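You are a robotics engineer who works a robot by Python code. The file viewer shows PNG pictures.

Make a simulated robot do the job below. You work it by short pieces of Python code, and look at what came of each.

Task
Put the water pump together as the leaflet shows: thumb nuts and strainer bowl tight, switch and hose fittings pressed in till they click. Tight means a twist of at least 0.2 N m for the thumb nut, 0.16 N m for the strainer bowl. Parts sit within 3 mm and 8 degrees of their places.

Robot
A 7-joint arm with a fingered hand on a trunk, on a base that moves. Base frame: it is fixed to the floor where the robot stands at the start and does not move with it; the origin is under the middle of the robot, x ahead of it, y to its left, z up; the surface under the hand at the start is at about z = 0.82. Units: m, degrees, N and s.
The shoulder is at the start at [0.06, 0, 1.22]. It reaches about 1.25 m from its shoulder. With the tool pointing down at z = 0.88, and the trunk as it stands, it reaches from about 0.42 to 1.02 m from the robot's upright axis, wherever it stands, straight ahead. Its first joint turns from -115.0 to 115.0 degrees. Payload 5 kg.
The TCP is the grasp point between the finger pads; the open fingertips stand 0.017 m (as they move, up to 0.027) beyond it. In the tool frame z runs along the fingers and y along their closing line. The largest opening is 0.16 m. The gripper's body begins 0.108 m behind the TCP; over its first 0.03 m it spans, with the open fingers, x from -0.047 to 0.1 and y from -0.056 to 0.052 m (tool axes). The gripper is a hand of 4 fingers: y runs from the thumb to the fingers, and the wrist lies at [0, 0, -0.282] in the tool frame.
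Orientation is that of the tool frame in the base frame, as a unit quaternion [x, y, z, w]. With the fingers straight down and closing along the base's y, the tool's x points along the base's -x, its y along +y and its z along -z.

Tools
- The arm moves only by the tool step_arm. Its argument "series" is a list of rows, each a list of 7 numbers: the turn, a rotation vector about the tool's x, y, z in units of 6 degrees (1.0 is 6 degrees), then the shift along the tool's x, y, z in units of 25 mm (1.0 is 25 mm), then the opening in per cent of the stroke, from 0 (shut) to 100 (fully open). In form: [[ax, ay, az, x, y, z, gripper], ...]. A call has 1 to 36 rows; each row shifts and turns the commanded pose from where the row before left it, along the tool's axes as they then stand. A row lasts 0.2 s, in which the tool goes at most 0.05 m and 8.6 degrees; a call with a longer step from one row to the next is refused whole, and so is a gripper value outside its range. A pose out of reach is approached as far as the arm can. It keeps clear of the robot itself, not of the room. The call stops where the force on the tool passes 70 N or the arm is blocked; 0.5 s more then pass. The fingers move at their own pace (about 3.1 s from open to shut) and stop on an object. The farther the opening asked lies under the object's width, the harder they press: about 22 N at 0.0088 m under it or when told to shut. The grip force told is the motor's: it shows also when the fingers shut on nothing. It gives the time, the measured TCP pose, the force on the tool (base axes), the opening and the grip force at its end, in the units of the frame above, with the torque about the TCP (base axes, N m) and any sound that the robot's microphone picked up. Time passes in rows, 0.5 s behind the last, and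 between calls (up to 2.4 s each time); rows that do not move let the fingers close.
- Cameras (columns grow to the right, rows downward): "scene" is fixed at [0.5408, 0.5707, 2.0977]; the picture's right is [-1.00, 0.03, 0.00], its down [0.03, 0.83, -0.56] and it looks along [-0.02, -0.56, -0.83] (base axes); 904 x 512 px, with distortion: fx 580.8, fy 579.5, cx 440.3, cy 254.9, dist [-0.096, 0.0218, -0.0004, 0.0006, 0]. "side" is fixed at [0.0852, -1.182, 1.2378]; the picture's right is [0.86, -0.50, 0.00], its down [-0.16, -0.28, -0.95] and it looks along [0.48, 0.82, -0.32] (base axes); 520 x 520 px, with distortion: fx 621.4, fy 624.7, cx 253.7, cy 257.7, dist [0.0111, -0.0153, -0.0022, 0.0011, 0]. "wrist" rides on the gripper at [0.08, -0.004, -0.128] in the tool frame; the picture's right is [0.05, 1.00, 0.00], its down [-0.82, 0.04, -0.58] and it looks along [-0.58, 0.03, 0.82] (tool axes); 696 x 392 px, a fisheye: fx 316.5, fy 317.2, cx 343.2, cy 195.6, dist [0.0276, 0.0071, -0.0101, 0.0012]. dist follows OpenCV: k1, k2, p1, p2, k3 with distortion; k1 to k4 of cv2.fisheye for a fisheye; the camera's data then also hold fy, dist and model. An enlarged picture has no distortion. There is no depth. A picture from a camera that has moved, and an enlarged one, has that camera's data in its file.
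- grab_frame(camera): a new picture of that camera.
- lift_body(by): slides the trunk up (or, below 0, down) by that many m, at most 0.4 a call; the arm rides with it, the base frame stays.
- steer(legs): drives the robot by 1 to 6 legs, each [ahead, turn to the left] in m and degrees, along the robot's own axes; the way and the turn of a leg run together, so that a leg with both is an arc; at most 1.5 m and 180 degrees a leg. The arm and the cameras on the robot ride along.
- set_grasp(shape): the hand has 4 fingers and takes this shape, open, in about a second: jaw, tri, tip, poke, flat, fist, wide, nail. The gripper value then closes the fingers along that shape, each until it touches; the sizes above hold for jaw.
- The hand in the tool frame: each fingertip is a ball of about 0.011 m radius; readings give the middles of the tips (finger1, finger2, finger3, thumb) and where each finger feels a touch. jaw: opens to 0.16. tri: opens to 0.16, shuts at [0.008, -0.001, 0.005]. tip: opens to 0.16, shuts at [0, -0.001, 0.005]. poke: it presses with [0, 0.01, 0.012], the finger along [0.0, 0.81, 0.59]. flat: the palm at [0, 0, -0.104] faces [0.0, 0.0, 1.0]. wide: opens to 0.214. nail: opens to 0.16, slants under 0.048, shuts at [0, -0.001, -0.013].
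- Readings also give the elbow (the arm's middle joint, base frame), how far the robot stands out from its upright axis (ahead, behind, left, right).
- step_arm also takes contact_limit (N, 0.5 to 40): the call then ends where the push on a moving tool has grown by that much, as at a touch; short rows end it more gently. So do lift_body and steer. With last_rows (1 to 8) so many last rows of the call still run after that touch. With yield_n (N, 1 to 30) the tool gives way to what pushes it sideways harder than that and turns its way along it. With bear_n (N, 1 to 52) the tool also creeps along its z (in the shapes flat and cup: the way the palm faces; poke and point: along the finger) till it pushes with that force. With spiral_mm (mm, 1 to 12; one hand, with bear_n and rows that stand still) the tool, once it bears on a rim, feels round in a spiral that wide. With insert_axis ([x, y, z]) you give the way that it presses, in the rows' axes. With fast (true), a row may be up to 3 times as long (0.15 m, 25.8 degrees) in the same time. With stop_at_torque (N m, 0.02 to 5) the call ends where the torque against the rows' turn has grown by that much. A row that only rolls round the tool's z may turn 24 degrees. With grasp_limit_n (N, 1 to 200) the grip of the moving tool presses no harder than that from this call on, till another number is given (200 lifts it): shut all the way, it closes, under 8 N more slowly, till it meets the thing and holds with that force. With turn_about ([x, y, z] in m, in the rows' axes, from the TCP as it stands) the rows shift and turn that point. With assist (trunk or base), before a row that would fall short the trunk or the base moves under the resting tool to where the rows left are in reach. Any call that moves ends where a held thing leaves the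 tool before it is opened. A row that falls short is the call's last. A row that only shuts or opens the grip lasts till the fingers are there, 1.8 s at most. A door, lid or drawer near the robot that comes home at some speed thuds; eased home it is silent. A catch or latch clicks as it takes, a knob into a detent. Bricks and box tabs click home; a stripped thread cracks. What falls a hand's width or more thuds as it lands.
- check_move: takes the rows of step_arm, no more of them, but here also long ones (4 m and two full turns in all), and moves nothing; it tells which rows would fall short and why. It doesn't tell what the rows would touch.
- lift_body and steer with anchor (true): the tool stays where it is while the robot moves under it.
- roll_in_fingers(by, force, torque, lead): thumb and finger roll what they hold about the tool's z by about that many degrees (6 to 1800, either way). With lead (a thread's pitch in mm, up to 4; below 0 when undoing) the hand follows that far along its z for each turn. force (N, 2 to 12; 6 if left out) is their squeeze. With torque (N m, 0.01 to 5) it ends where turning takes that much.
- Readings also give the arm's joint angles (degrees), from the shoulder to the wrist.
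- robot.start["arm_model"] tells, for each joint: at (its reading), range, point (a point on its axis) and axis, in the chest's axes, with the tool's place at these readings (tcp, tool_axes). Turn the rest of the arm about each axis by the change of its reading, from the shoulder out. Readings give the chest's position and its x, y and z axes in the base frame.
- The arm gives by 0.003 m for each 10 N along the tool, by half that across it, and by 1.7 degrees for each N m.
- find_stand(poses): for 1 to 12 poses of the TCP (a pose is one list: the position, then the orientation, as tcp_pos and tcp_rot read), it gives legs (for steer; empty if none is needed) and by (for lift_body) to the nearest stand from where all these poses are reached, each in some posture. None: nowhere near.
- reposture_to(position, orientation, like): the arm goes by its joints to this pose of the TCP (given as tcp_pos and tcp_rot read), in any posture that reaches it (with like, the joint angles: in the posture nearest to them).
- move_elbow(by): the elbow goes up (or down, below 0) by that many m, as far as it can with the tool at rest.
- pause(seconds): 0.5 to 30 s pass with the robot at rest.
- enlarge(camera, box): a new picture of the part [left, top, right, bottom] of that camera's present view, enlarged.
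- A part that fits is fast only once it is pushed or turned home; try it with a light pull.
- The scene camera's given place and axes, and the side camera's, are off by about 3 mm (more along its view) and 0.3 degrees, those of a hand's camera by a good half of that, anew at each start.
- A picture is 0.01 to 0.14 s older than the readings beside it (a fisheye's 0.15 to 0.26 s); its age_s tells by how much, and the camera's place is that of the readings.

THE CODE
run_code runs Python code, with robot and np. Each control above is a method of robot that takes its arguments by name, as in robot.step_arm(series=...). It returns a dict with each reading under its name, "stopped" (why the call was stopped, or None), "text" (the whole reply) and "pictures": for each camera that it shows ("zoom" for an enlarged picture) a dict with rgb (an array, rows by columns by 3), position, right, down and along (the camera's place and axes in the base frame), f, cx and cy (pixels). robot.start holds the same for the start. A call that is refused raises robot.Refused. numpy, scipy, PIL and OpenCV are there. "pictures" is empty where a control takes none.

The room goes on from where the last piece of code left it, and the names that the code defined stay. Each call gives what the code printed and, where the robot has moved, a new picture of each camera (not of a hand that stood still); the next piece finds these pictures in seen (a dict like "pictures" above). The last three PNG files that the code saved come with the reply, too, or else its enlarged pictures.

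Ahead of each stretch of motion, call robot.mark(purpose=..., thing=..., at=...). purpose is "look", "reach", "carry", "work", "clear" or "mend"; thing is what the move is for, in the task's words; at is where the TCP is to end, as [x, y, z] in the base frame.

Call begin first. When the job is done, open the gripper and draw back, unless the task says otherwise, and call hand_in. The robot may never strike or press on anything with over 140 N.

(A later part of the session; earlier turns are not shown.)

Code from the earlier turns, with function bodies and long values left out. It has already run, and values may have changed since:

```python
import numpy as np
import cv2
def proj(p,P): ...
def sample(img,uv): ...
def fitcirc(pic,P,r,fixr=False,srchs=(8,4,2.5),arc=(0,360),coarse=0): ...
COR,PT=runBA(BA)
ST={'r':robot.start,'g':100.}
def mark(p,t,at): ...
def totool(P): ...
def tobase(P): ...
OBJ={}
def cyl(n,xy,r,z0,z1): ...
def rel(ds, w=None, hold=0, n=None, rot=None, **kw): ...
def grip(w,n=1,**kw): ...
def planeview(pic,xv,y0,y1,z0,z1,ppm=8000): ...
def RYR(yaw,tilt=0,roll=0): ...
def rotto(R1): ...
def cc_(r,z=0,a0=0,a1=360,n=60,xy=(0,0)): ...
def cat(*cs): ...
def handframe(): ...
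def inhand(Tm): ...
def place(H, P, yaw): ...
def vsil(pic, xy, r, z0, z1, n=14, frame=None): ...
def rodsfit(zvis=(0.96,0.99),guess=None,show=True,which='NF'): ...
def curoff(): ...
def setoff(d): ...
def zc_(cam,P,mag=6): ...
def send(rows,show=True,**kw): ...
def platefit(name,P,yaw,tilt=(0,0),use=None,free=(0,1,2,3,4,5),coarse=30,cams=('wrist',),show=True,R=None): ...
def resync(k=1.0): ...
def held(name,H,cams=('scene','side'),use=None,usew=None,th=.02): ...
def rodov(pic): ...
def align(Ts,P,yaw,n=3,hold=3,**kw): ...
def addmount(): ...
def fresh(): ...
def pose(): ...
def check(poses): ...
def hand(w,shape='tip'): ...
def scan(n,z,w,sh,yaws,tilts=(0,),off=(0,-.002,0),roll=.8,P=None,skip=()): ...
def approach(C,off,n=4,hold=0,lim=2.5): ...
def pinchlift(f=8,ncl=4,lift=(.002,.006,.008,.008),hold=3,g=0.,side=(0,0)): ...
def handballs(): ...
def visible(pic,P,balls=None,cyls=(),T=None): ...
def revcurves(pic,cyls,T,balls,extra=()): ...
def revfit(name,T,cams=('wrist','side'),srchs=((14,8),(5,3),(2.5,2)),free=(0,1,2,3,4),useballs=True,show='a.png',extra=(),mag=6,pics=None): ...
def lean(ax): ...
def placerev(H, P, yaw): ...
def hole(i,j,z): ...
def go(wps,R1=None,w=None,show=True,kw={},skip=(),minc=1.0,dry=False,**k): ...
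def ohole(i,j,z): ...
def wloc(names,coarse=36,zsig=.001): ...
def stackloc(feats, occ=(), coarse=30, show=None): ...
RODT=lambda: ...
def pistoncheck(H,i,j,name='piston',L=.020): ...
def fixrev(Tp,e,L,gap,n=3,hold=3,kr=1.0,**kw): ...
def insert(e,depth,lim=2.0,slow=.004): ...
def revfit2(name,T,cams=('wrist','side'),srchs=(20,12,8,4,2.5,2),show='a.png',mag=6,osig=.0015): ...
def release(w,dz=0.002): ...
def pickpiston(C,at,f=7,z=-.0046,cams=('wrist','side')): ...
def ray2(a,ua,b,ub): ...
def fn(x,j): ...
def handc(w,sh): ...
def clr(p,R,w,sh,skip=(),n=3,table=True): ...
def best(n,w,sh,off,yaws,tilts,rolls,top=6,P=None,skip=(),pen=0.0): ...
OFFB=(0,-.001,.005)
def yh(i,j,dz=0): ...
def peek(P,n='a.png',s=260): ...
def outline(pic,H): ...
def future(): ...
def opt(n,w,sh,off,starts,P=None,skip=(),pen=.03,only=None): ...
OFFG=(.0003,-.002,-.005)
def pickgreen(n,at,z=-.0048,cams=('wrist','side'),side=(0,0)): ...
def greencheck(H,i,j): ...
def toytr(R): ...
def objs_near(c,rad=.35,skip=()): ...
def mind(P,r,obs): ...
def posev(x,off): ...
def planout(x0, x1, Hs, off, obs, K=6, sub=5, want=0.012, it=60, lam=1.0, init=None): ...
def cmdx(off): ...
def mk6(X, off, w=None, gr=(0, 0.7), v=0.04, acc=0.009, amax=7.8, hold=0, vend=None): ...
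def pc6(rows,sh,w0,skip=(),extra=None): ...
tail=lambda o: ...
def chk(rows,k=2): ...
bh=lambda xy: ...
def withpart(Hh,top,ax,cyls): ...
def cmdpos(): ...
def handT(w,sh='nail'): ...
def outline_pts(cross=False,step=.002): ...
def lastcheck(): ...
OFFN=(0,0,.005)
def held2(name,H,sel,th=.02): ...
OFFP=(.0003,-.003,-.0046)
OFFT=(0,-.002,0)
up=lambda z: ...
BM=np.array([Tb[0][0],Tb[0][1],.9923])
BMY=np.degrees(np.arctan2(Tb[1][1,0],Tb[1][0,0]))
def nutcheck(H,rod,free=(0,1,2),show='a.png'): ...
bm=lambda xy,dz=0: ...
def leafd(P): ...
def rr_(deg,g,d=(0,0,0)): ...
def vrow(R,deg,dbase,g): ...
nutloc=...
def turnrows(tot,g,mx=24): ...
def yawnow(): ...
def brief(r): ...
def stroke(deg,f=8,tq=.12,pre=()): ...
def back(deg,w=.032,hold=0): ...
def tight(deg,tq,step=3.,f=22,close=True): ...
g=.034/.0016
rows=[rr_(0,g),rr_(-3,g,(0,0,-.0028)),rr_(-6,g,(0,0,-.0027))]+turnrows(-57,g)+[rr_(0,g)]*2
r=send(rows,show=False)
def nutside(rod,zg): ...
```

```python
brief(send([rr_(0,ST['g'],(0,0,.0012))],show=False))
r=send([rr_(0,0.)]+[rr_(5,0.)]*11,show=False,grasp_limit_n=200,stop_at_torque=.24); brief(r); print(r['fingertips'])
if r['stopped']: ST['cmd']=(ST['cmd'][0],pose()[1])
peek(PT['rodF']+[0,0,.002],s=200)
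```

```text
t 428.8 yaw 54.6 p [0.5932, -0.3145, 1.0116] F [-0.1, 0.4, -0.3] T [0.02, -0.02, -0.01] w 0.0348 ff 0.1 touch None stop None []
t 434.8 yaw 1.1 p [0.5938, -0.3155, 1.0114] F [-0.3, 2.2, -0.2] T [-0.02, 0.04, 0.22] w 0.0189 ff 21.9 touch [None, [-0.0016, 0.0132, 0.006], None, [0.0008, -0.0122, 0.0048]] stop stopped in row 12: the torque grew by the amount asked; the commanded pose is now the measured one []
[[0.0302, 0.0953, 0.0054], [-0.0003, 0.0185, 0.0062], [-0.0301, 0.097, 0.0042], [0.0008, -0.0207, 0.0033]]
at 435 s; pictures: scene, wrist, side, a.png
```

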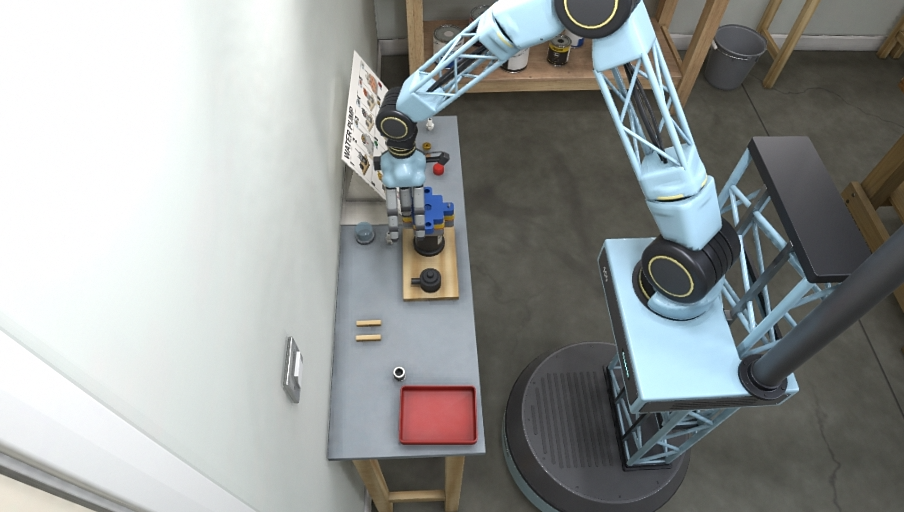

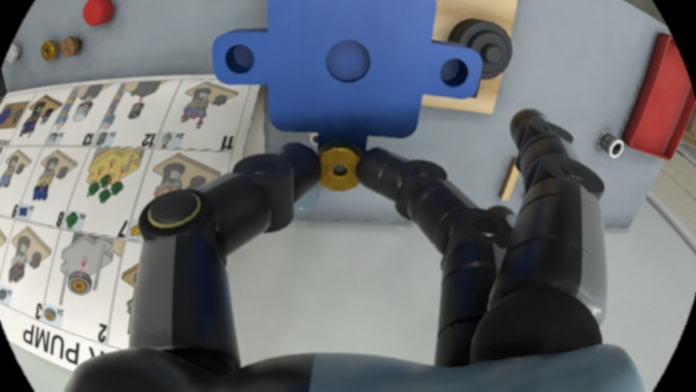

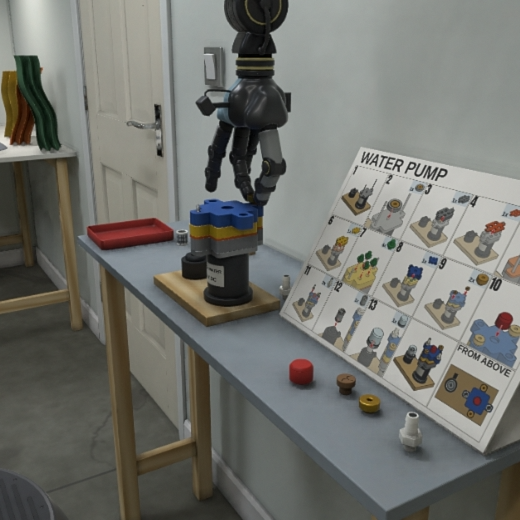

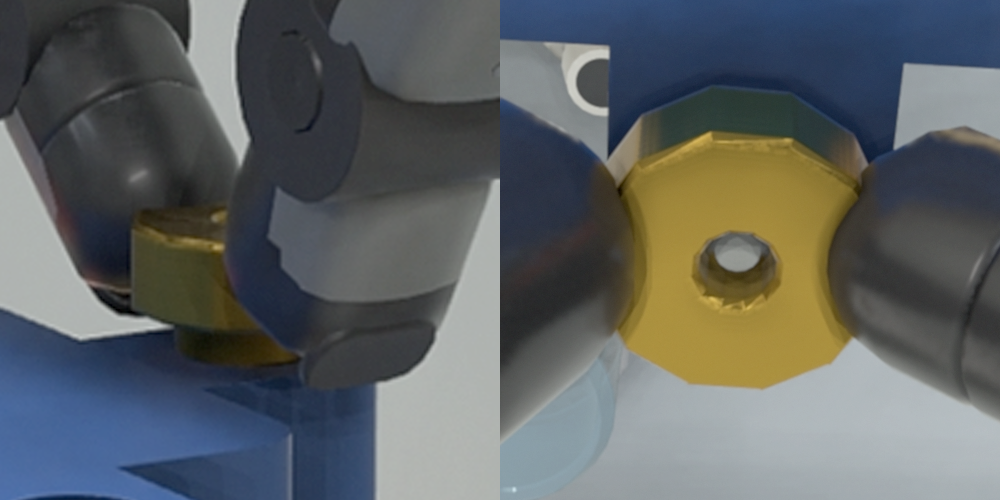

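```python
def phase(rod,z=1.0073):
    # angle (deg, base frame, mod 30) of the nut's corners from the wrist view
    C=np.r_[PT[rod][:2],z]; pic=zc_('wrist',C); C2,rr,q=fitcirc(pic,C-[0,0,.0003],.0040,fixr=True,coarse=36,srchs=(4,2.5)); img=cv2.GaussianBlur(pic['rgb'].astype(np.float32),(0,0),1.0)
    R=pose()[1]; a0=np.degrees(np.arctan2(-R[1,0],-R[0,0])); A=a0+np.arange(-48,48.1,1.); rs=np.arange(.0115,.0140,.00002); out=[]
    for a in np.radians(A):
        Q=np.r_[C2[:2],z-.0006]+rs[:,None]*[np.cos(a),np.sin(a),0]; v=sample(img,proj(pic,Q)); g=np.linalg.norm(v[8:]-v[:-8],axis=1); out.append(rs[4+g.argmax()])
    out=np.array(out); t=np.radians(A); M=np.stack([np.ones_like(t),np.cos(t),np.sin(t),np.cos(12*t),np.sin(12*t)],1); c=np.linalg.lstsq(M,out,rcond=None)[0]
    ph=np.degrees(np.arctan2(c[4],c[3]))/12%30; print('corner phase',round(ph,1),'amp mm',round(np.hypot(c[3],c[4])*1000,2)); return ph
ph0=phase('rodF')
r=send([rr_(2,0.)]*6,show=False,stop_at_torque=.08); brief(r)
if r['stopped']: ST['cmd']=(ST['cmd'][0],pose()[1])
ph1=phase('rodF'); peek(PT['rodF']+[0,0,.002],s=200); print(r['fingertips'])
```

```text
corner phase 14.7 amp mm 0.19
t 436.2 yaw -4.7 p [0.5939, -0.3153, 1.0115] F [-0.2, 0.8, 0.6] T [-0.02, 0.03, 0.28] w 0.0189 ff 22.1 touch [None, [-0.0009, 0.0128, 0.0059], None, [0.0013, -0.0124, 0.0062]] stop stopped in row 4: the torque grew by the amount asked; the commanded pose is now the measured one []
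corner phase 11.6 amp mm 0.19
[[0.0302, 0.0953, 0.0054], [-0.0003, 0.0185, 0.0062], [-0.0301, 0.097, 0.0042], [0.0008, -0.0207, 0.0033]]
at 436 s; pictures: scene, wrist, side, a.png
```

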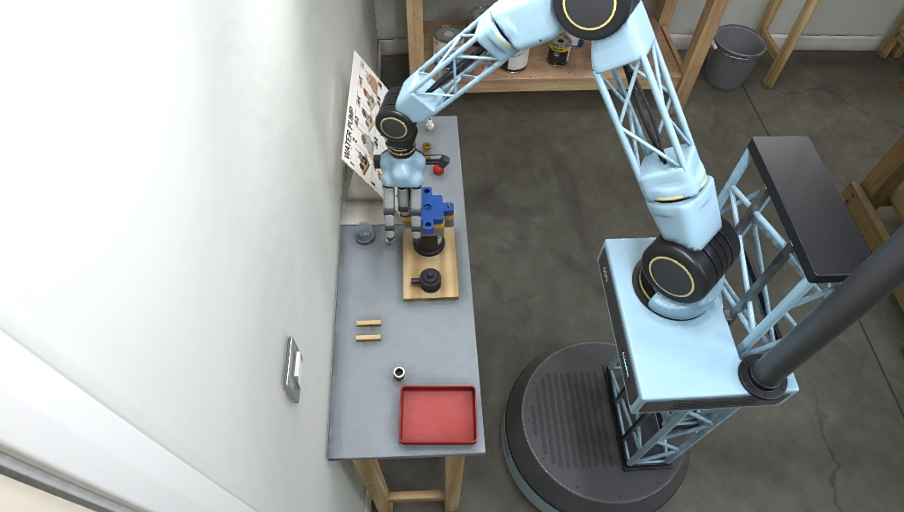

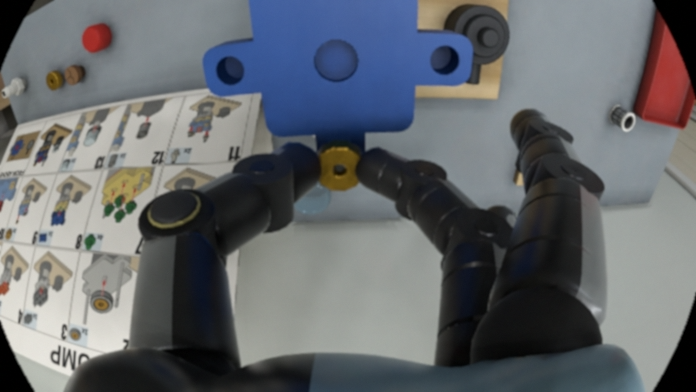

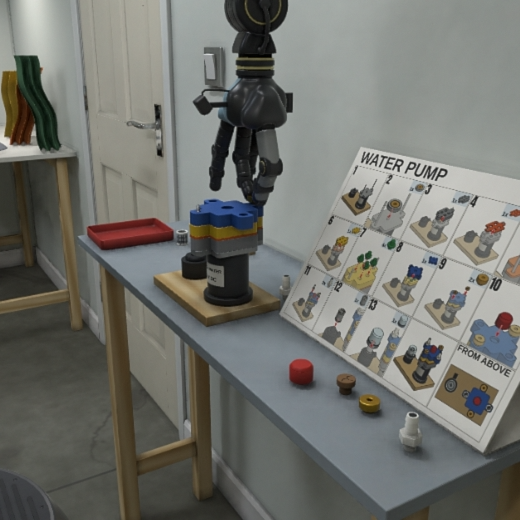

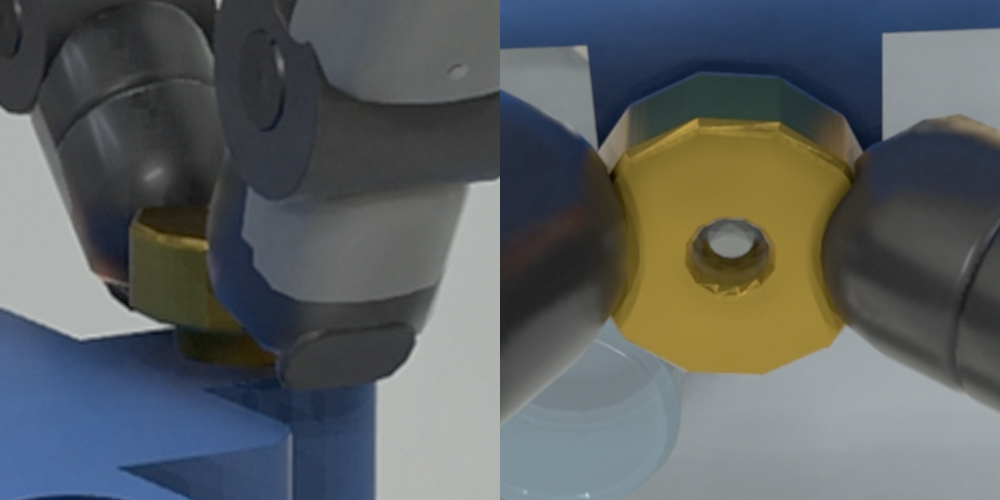

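```python
cyl('nutF',PT['rodF'],.013,.9923,1.0073); PT['nut2'][2]=.8343
mark('clear','thumb nut',ST['cmd'][0]+[0,0,.04])
r=grip(.036,1)
ST['cmd']=(cmdpos(),ST['cmd'][1])
xs=cmdx(OFFT); N2=np.r_[PT['nut2'][:2],.8385]
X2=np.array([xs,xs+[0,0,.04,0,0,0],[.535,-.50,1.045,28,0,0],[.518,-.665,.96,53,0,0],np.r_[N2+[0,0,.022],55,0,0]])
rows=mk6(X2,OFFT,w=.036,v=.04,acc=.008,hold=3); c=pc6(rows,'tip',.036,skip=['nutF','rodF']); print(len(rows),c); t=robot.check_move(series=rows)['text']; print(t)
if t.startswith('every row'):
    mark('reach','thumb nut',N2); r=send(rows)
    T=revfit2('nut',(PT['nut2'],np.eye(3)),cams=('wrist','side')); wloc(['nut2']); print(totool(PT['nut2'])*1000)
```

```text
t 437.9 p [ 0.5923 -0.3162  1.0134] ypr [-4.91  0.35 -0.02] F [0.3, -0.2, 1.1] T [0.0, -0.01, -0.01] w 0.0359 ff 0.0 stop None
    mean force: [0.05, -0.07, 0.41]
    fingertips: [[0.0305, 0.1236, -0.0154], [0.0, 0.0272, 0.0062], [-0.0307, 0.1243, -0.0143], [0.0001, -0.0305, 0.0039]]
    joint angles: [47.8, 33.1, 21.9, 109.6, -18.4, 40.9, -100.1]
    joints allow a turn about the tool's z of: [340.0, -110.0]
    meas-cmd mm [ 0.6 -0.6 -0.8] cmd ypr [-4.75  0.26 -0.12]
21 [(9.8, 'blue', 0), (15.2, 'nut2', 17), (20.0, 'leaflet', 17), (21.2, 'brown', 17), (24.0, 'table', 17), (28.8, 'yellow', 0)]
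every row is in reach
fingertips at the last pose, as now bent (base frame): [[0.417, -0.635, 0.874], [0.514, -0.666, 0.853], [0.453, -0.587, 0.874], [0.562, -0.7, 0.855]]
t 444.1 p [ 0.5375 -0.6835  0.8594] ypr [54.88  0.02 -0.11] F [0.3, -0.2, -0.1] T [0.01, 0.01, 0.01] w 0.0359 ff 0.0 stop None
    mean force: [0.35, -0.3, -0.74]
    fingertips: [[0.0299, 0.1249, -0.0152], [0.0, 0.0272, 0.0062], [-0.0299, 0.1236, -0.0155], [0.0001, -0.0305, 0.0039]]
    joint angles: [77.9, 70.8, 44.8, 69.9, -51.0, 58.7, -172.3]
    joints allow a turn about the tool's z of: [360.0, 0.0]
    meas-cmd mm [-0.  -1.3 -1.1] cmd ypr [55.  0.  0.]
nut in tool [-2.5 -1.8 28.7] lean [ 0.79 -0.52] off [ -9.1 -10.4   5.7] q 0.93
  no nut2 0.44
wloc [] [0. 0. 0.] res []
true-cmd [-0.  -1.3 -1.1]
[-1.0487 -1.2351 25.0688]
at 444 s; pictures: scene, wrist, side, a.png
```

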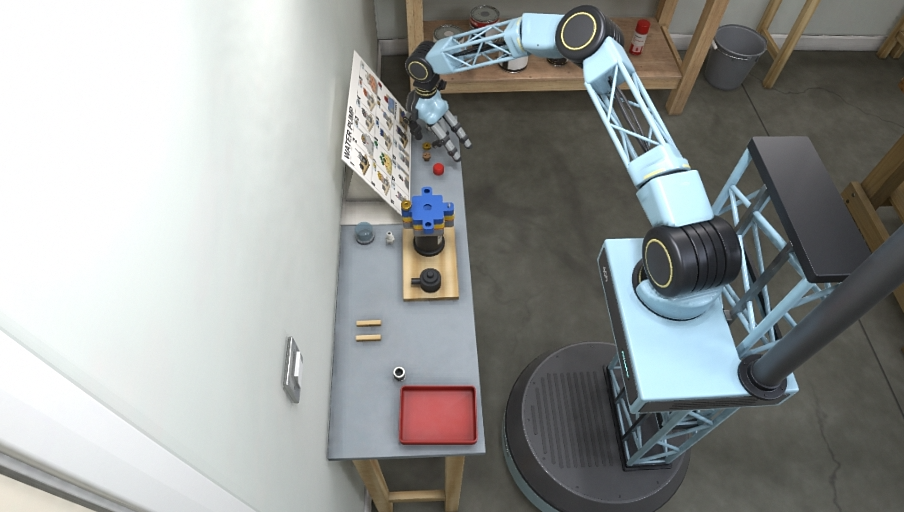

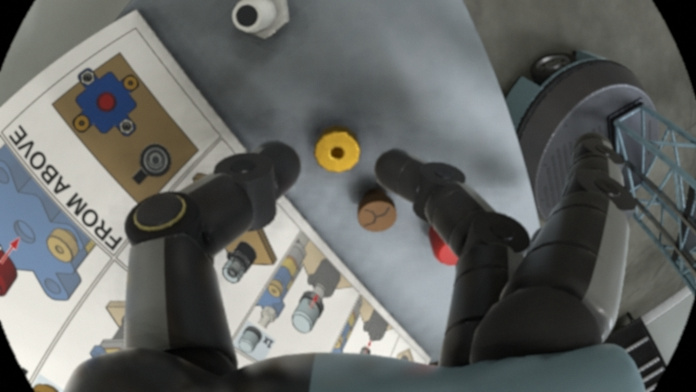

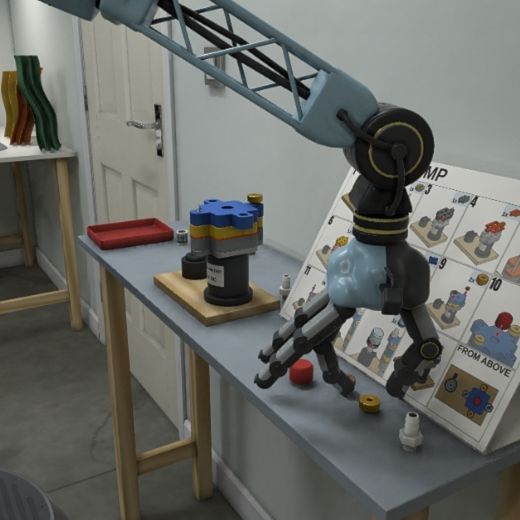

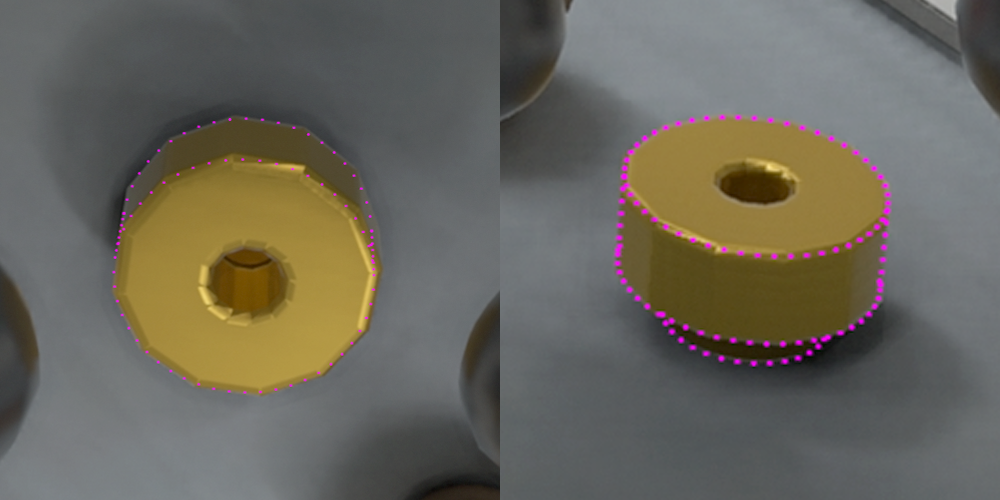

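```python
p,R=pose(); d=R@np.array([-.0006,-.0005,0]); dz=.8365-p[2]
r=rel([(np.r_[d[:2],dz*.55],3),([0,0,dz*.28],2),([0,0,dz*.2],3)],rot=[0,0,-1],contact_limit=2,hold=2)
if not r['stopped']: r=rel([([0,0,-.003],3)],contact_limit=2)
T=revfit('nut',(tobase([0,-.0014,.0045]),np.eye(3)),cams=('wrist',),free=(0,1),srchs=((20,12),(6,4),(2.5,2))); q=totool(T[0]); print(q)
```

```text
t 446.4 p [ 0.5372 -0.6834  0.8398] ypr [54.02 -0.04 -0.09] F [-0.2, 0.6, 1.2] T [0.02, 0.01, 0.0] w 0.0359 ff 0.0 stop stopped in row 9: the force on the tool changed by as much as was asked; the commanded pose now lies on the row's line, as far along as the tool got
    fingertips: [[0.0299, 0.1249, -0.0152], [0.0, 0.0272, 0.0062], [-0.0299, 0.1236, -0.0155], [0.0001, -0.0305, 0.0039]]
    touch: [-, [-0.0005, 0.0269, 0.0196], -, [0.0002, -0.0354, 0.0193]]
    joint angles: [77.4, 72.0, 43.8, 69.4, -51.2, 57.5, -171.3]
    joints allow a turn about the tool's z of: [360.0, 0.0]
    stopped in row 9: the force on the tool changed by as much as was asked; the commanded pose now lies on the row's line, as far along as the tool got
    meas-cmd mm [-1.1 -1.3  0. ] cmd ypr [54.  0.  0.]
nut top [ 0.5387 -0.6845  0.8353] lean xy deg [0. 0.] q 0.7 views 1 in tool [ 0.  -1.9  4.5]
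[ 0.     -0.0019  0.0045]
at 446 s; pictures: scene, wrist, side, a.png
```

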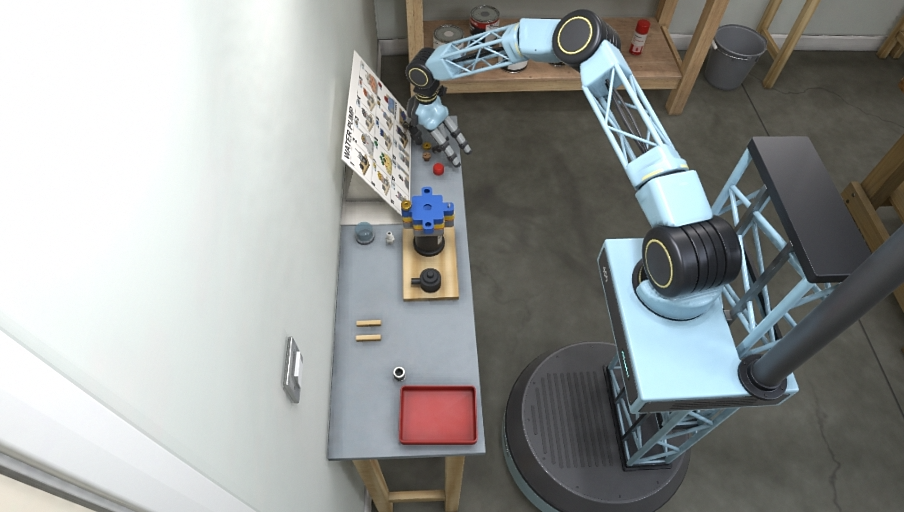

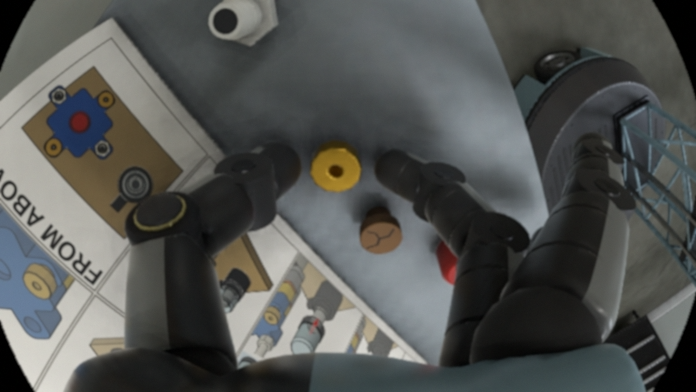

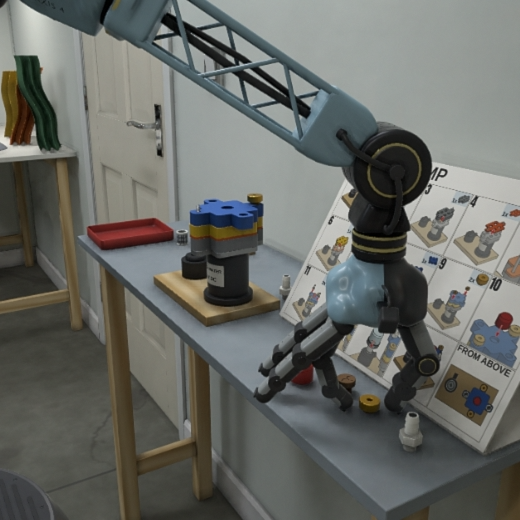

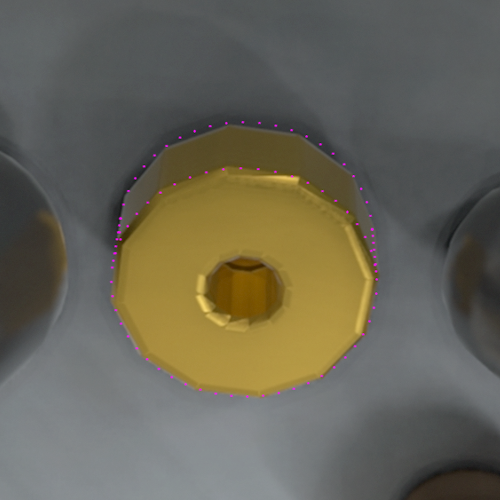

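```python
import inspect
print(pose())
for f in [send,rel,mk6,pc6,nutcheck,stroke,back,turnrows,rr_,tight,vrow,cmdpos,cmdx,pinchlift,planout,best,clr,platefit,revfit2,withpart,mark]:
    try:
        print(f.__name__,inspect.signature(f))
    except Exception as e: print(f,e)
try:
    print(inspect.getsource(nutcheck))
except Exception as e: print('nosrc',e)
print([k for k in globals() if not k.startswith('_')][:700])
print(PT)
print(OBJ.keys())
```

```text
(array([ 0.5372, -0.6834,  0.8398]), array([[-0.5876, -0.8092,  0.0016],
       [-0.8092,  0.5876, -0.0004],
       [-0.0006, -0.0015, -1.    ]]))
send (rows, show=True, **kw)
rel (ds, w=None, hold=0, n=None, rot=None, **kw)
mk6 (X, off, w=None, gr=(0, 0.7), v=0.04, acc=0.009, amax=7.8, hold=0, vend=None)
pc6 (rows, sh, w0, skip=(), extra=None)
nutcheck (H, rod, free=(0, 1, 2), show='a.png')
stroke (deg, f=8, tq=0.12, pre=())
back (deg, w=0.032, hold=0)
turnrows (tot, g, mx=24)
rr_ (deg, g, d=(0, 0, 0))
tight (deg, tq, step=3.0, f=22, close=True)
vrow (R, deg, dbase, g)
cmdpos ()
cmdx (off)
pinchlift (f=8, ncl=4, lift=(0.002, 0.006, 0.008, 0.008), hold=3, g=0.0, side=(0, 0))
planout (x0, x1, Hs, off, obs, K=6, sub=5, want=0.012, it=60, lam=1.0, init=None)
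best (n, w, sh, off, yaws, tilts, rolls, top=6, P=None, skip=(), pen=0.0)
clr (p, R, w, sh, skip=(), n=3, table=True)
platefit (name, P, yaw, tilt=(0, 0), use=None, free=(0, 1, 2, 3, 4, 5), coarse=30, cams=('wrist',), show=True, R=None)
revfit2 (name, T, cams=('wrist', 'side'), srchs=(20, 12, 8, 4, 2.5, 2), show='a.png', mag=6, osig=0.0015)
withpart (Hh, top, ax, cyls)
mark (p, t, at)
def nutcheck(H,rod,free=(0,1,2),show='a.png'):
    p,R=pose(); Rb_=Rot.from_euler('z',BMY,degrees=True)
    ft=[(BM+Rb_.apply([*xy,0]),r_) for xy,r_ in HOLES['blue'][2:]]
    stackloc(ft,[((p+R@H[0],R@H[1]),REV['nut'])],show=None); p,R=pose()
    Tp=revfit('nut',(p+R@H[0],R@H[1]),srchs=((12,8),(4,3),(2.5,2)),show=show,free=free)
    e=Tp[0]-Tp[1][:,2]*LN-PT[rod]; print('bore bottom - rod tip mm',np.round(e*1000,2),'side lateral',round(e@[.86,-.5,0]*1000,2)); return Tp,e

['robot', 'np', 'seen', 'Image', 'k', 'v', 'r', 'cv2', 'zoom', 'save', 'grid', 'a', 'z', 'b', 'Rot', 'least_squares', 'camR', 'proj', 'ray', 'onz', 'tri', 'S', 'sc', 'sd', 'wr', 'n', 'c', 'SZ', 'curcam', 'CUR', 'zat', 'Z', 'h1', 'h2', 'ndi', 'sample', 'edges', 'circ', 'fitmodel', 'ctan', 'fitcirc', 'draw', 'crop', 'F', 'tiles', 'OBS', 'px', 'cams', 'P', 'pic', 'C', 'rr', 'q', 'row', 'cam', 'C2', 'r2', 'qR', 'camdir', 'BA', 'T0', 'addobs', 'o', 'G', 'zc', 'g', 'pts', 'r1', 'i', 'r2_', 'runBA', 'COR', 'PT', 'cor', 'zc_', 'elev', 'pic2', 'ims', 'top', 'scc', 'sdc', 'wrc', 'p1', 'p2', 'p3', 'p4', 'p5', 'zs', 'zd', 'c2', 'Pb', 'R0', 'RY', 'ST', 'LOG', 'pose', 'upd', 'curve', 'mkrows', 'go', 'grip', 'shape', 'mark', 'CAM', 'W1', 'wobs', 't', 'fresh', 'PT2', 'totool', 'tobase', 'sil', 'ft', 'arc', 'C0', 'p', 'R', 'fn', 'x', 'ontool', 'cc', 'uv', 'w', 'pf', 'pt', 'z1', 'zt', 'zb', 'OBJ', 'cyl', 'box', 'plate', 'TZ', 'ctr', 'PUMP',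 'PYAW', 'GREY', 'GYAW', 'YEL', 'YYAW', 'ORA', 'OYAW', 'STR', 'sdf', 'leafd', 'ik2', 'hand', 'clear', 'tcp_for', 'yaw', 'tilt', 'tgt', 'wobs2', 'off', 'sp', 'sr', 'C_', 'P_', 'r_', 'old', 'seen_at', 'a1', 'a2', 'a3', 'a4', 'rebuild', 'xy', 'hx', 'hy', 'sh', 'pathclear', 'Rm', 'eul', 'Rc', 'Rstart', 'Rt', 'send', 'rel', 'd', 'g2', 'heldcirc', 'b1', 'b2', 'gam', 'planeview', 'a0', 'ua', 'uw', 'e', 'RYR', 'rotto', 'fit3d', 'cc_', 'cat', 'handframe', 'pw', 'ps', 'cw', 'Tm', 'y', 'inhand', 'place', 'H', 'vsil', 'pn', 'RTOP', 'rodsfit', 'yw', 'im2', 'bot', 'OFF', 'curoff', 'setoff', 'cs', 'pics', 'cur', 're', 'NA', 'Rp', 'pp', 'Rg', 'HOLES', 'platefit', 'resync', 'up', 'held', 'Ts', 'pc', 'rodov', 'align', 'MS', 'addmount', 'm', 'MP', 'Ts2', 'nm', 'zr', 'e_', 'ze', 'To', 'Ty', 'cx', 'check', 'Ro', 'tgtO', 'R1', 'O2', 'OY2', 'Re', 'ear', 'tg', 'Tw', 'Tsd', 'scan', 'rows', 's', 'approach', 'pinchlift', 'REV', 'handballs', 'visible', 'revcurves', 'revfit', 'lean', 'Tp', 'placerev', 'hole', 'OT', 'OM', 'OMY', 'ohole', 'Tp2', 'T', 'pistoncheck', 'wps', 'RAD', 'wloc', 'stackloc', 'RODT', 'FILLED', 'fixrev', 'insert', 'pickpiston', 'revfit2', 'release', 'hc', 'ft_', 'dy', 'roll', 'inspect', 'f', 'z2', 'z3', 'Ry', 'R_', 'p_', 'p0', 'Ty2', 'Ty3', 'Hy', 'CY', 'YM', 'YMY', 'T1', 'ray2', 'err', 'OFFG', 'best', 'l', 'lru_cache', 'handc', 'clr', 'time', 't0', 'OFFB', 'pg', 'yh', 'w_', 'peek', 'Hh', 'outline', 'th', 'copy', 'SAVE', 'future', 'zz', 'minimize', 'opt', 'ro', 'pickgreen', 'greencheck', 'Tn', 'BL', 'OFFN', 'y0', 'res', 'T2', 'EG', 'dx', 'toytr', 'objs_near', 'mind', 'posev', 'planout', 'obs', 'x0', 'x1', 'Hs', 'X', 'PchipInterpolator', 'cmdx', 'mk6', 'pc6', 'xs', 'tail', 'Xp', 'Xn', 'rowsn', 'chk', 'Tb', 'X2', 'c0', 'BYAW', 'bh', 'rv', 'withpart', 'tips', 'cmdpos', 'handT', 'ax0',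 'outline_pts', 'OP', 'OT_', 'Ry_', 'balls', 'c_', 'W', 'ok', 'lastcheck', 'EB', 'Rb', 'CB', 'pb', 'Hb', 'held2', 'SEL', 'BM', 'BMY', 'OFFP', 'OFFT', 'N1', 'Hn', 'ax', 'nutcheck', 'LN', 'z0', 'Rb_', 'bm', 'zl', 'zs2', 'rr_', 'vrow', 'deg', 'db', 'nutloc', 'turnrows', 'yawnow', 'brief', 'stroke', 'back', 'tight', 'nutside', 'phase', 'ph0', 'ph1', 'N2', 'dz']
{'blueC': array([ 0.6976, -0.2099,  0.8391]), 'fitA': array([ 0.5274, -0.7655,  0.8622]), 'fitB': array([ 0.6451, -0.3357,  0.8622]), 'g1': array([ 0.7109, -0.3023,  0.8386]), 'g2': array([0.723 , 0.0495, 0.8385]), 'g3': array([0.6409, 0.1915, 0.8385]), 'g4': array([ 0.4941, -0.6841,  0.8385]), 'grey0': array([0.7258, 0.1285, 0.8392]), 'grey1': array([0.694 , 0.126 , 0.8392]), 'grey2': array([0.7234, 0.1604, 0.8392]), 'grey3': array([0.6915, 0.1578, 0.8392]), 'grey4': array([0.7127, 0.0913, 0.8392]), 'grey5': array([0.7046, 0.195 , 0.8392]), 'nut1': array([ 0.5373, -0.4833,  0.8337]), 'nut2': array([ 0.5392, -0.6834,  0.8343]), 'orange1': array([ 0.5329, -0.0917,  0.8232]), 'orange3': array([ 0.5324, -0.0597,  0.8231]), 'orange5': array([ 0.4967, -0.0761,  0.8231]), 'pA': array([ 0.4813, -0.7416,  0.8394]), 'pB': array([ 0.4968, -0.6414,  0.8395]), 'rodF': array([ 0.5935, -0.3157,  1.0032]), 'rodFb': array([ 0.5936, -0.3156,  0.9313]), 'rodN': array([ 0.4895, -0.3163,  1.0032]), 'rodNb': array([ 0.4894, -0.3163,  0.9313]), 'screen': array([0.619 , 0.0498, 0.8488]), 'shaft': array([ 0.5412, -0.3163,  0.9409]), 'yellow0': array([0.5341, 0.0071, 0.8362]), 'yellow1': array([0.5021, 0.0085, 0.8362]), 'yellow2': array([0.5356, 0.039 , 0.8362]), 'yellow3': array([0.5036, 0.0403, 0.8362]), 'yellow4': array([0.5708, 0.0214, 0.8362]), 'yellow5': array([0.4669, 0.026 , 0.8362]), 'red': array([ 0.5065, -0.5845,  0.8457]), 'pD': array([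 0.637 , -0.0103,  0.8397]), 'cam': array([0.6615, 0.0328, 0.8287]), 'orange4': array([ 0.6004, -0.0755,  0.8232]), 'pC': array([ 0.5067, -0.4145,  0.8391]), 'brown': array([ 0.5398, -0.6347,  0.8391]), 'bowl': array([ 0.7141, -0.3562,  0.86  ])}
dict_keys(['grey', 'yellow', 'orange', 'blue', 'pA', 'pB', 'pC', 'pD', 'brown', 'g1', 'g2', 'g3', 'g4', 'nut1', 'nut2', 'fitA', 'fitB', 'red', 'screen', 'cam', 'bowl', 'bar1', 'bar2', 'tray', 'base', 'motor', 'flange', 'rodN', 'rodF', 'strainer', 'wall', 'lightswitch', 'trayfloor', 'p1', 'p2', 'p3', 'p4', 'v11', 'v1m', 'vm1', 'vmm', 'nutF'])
at 446 s; pictures: none, as the robot has not moved
```

```python
print(OFFG,OFFB,OFFT,OFFN,OFFP,curoff())
```

```text
(0.0003, -0.002, -0.005) (0, -0.001, 0.005) (0, -0.002, 0) (0, 0, 0.005) (0.0003, -0.003, -0.0046) [0. 0. 0.]
at 446 s; pictures: none, as the robot has not moved
```

```python
print(ST['cmd'],cmdpos(),ST['g'],ST['r']['joints'] if 'joints' in ST['r'] else ST['r'].keys())
print(cmdx((0,-.0016,.005)))
```

```text
(array([ 0.5383, -0.6821,  0.8398]), array([[-0.5878, -0.809 ,  0.    ],
       [-0.809 ,  0.5878,  0.    ],
       [-0.    , -0.    , -1.    ]])) [ 0.5381 -0.682   0.8388] 22.499999999999996 dict_keys(['stopped', 'text', 'clock', 'tcp_pos', 'tcp_rot', 'force', 'ft_torque', 'grip_width', 'finger_force', 'shape', 'fingertips', 'touch', 'joint angles', 'elbow', "joints allow a turn about the tool's z of", 'trunk travel left (down, up)', 'robot x, y, heading', 'stands out', 'chest position', 'chest axes', 'stopped in row 9', 'pictures'])
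[ 0.5396 -0.683   0.8348 54.     -0.      0.    ]
at 446 s; pictures: scene, wrist, side
```

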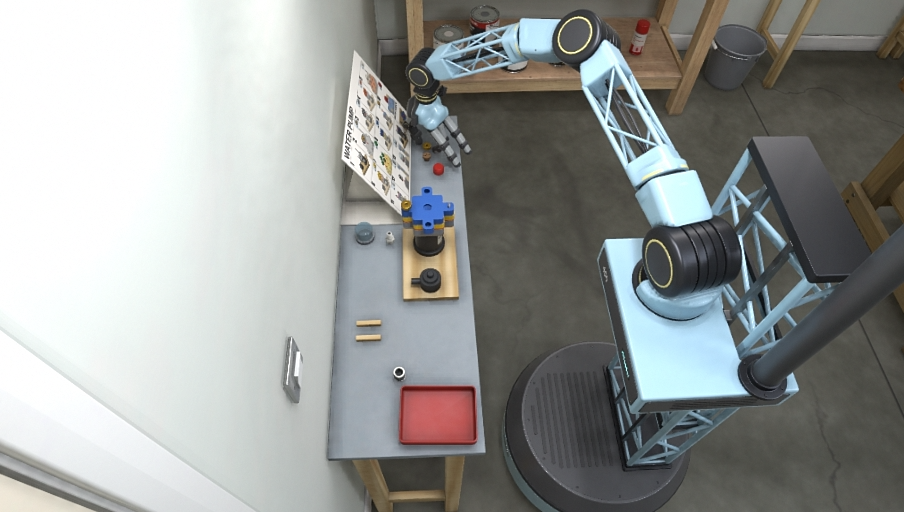

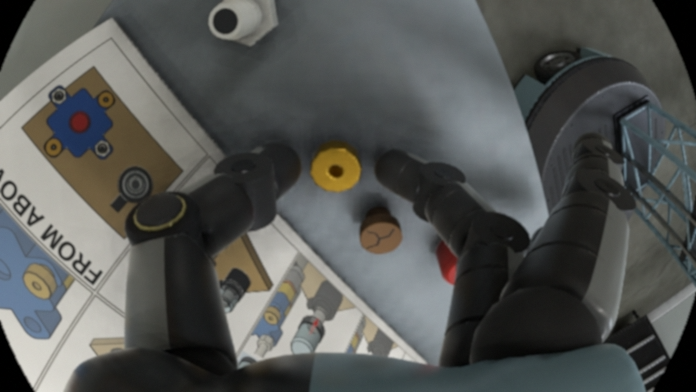

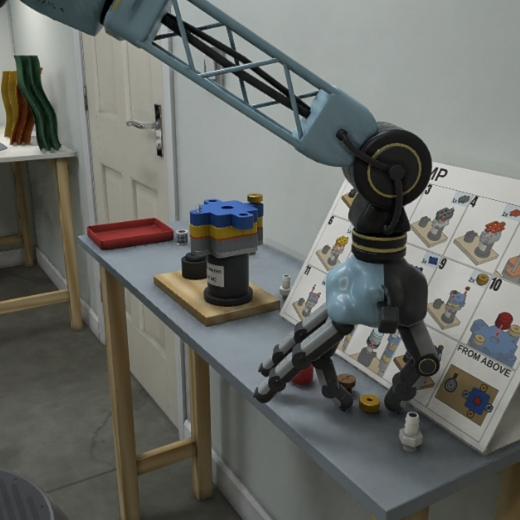

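```python
ST['cmd']=(cmdpos(),ST['cmd'][1])
mark('carry','thumb nut',PT['rodN']+[0,0,.018])
R=ST['cmd'][1]
up=lambda z: [0,0,0]+[float(v) for v in R.T@np.array([0,0,z])/.025]+[0.]
rows=[[0,0,0,0,0,0,.030/.0016]]+[up(-.00003)]*5+[up(z) for z in(.002,.005,.008,.010)]+[up(0)]*3
r=send(rows,grasp_limit_n=8)
OBJ['nut2']=[]
Hn=(np.array([0,-.0016,.005]),ST['cmd'][1].T)
p,R=pose()
peek(p+R@Hn[0])
```

```text
t 449.4 p [ 0.5385 -0.6826  0.8641] ypr [53.87 -0.04 -0.11] F [-0.2, 0.2, -0.4] T [-0.05, 0.02, -0.03] w 0.0255 ff 7.6 stop None
    mean force: [-0.13, 0.27, -0.3]
    fingertips: [[0.0304, 0.0939, 0.0038], [0.0, 0.0202, 0.0061], [-0.0304, 0.0944, 0.004], [0.0009, -0.0234, 0.0038]]
    touch: [-, [0.0004, 0.0116, 0.0052], -, [0.0002, -0.0126, 0.0033]]
    joint angles: [77.9, 70.1, 44.3, 70.3, -50.2, 58.6, -171.6]
    joints allow a turn about the tool's z of: [360.0, 0.0]
    meas-cmd mm [ 0.4 -0.6  0.4] cmd ypr [54.  0.  0.]
at 449 s; pictures: scene, wrist, side, a.png
```

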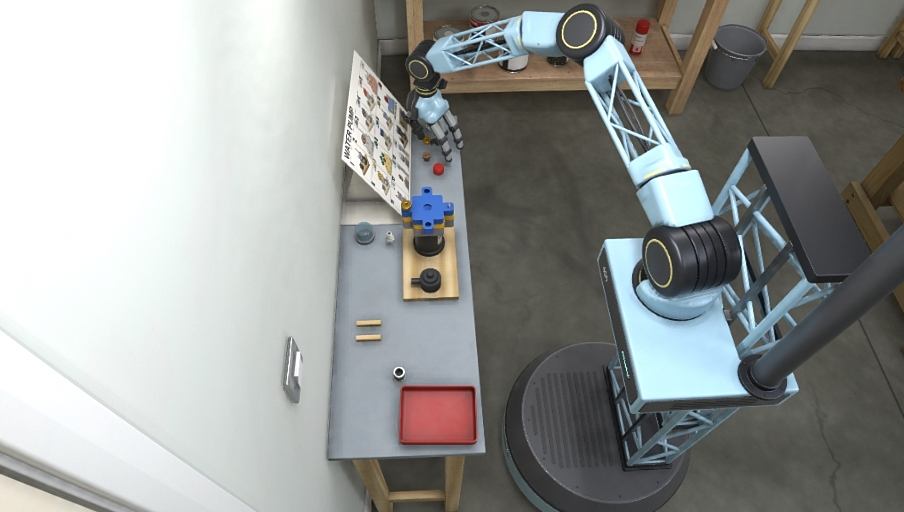

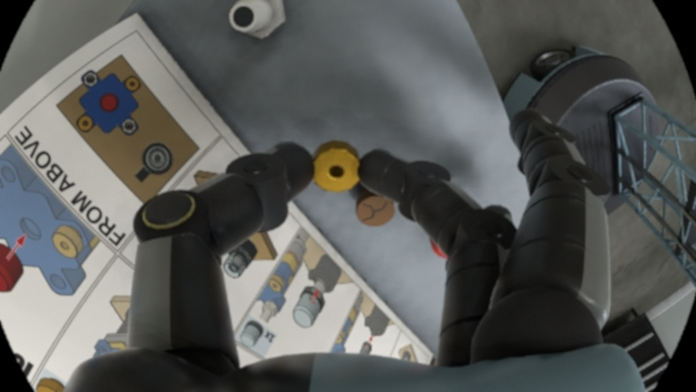

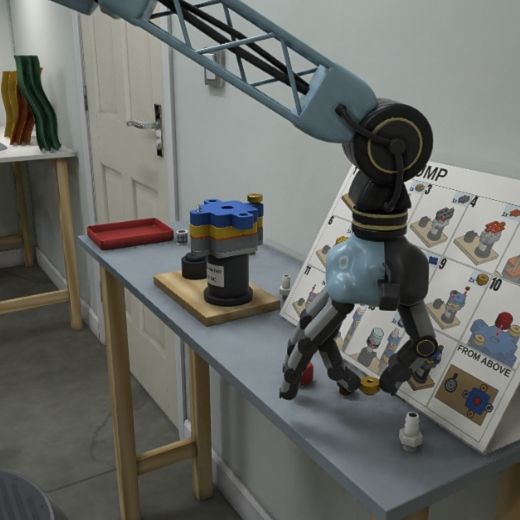

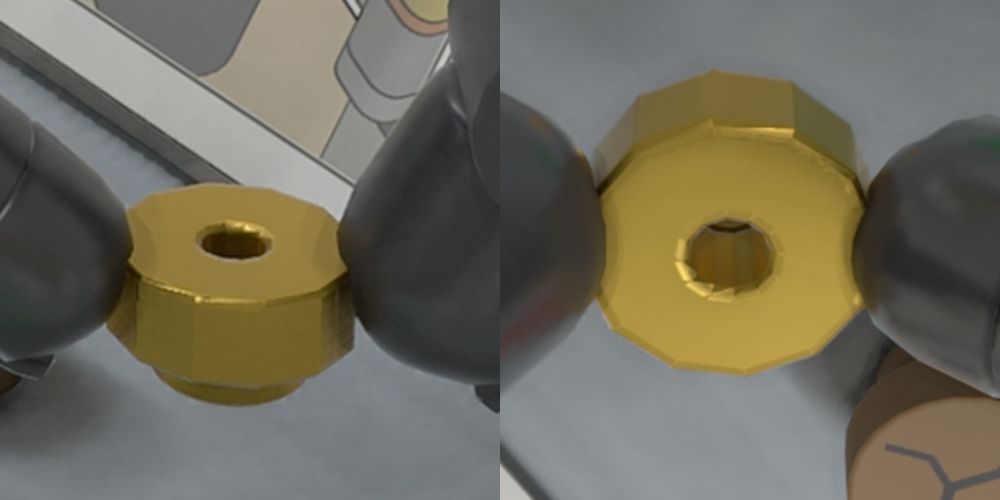

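```python
Hn=revfit2('nut',(p+R@Hn[0],np.eye(3)),srchs=(12,8,4,2.5,2))
print(Hn)
Tb=platefit('blue',BM,BMY,cams=('scene','side'),use=[2,3,4],free=(0,1,2,5),show=False)
print(BM,BMY)
off=Hn[0]
x0=cmdx(off); print(x0)
tg=PT['rodN']+[0,0,.0152+.0045]
X=[x0,np.r_[x0[0]-.012,x0[1]+.03,x0[2]+.05,42,0,0],np.r_[.485,-.48,1.015,15,0,0],np.r_[tg[0],tg[1]-.03,tg[2]+.012,2,0,0],np.r_[tg,0,0,0]]
rows=mk6(X,off,hold=3,vend=(.004,.006)); print(len(rows),pc6(rows,'tip+',.0255,skip=['nut2']))
print(robot.check_move(series=rows)['text'][:300])
```

```text
nut in tool [-2.3 -1.4  7.6] lean [-1.07  2.22] off [-5.7 -8.7  4.8] q 0.91
(array([-0.0023, -0.0014,  0.0076]), array([[-0.5895, -0.8075, -0.021 ],
       [-0.8076,  0.5886,  0.0361],
       [-0.0168,  0.0382, -0.9991]]))
blue fit [ 0.5423 -0.3154  0.9921] [0.   0.   0.44] q 1.0 n 6
[ 0.5421 -0.3169  0.9923] 0.33550256915278903
[ 0.5406 -0.681   0.8561 54.     -0.      0.    ]
22 [(11.2, 'red', 0), (16.6, 'rodN', 10), (21.9, 'blue', 9), (23.1, 'brown', 0), (26.2, 'leaflet', 0), (30.4, 'table', 0)]
every row is in reach
fingertips at the last pose, as now bent (base frame): [[0.457, -0.221, 1.025], [0.487, -0.295, 1.025], [0.517, -0.221, 1.026], [0.487, -0.339, 1.027]]
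at 449 s; pictures: scene, wrist, side, a.png
```

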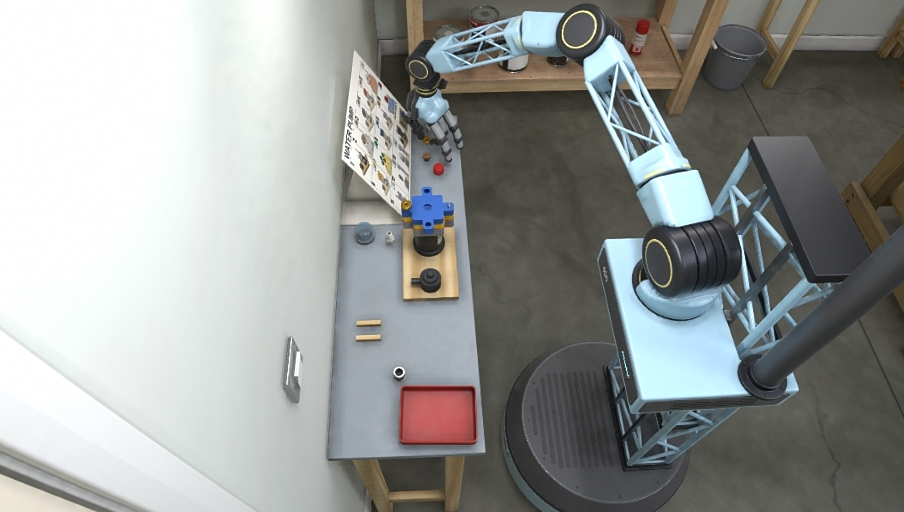

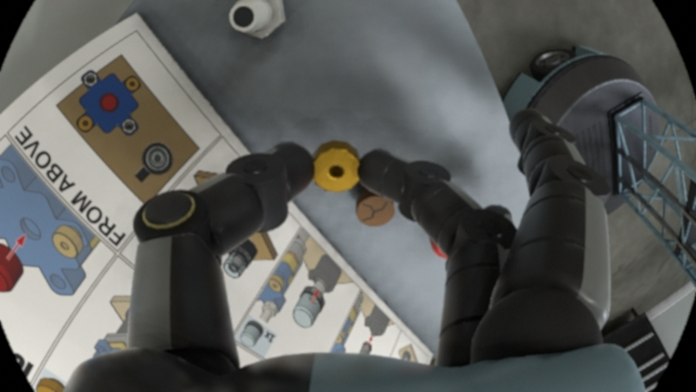

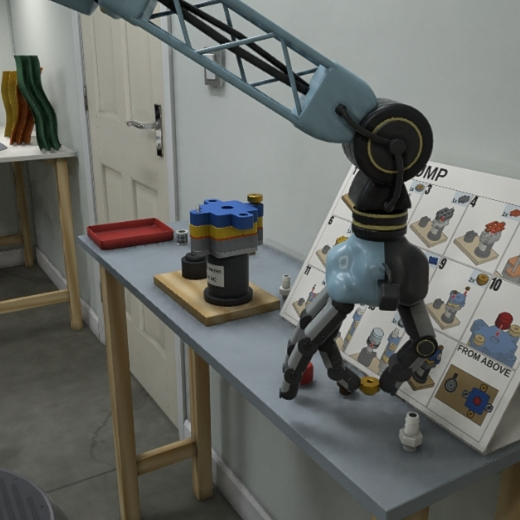

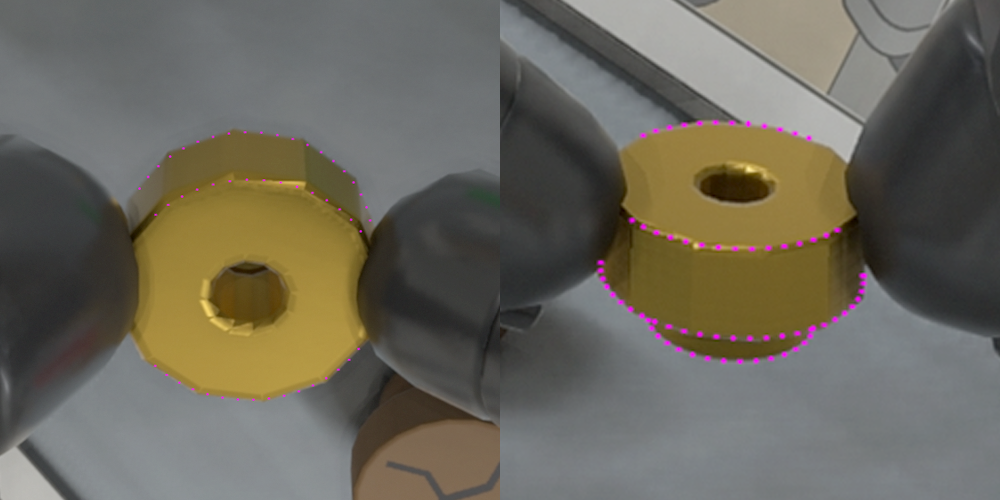

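```python
BM=np.array([.5423,-.3154,.9922]); BMY=.42
Hn=(np.array([0,-.0016,.0047]),ST['cmd'][1].T)
off=Hn[0]; x0=cmdx(off)
X=[x0,np.r_[x0[0]-.012,x0[1]+.03,x0[2]+.05,42,0,0],np.r_[.485,-.48,1.015,15,0,0],np.r_[tg[0],tg[1]-.03,tg[2]+.012,2,0,0],np.r_[tg,0,0,0]]
rows=mk6(X,off,hold=3,vend=(.004,.006)); print(len(rows),pc6(rows,'tip+',.0255,skip=['nut2']))
r=send(rows)
Hn=(np.array([0,-.0016,.0047]),ST['cmd'][1].T)
peek(PT['rodN']+[0,0,.008],'b.png')
```

```text
22 [(11.3, 'red', 0), (14.5, 'rodN', 10), (18.4, 'blue', 9), (23.2, 'brown', 0), (26.1, 'leaflet', 0), (30.4, 'table', 0)]
t 453.9 p [ 0.4895 -0.3144  1.0262] ypr [-0.04 -0.1  -0.14] F [-0.4, -0.4, 0.0] T [-0.01, 0.01, -0.03] w 0.0234 ff 7.4 stop None
    mean force: [-0.24, 0.26, -0.43]
    fingertips: [[0.0298, 0.095, 0.0044], [0.0002, 0.0193, 0.0051], [-0.0304, 0.0944, 0.004], [-0.0002, -0.0235, 0.0044]]
    touch: [-, [-0.0002, 0.0106, 0.0051], -, [0.0004, -0.0142, 0.0052]]
    joint angles: [72.6, 29.8, 44.0, 122.5, -32.9, 39.8, -96.1]
    joints allow a turn about the tool's z of: [360.0, -100.0]
    meas-cmd mm [ 0.1  0.3 -1.3] cmd ypr [-0.  0. -0.]
at 454 s; pictures: scene, wrist, side, b.png
```

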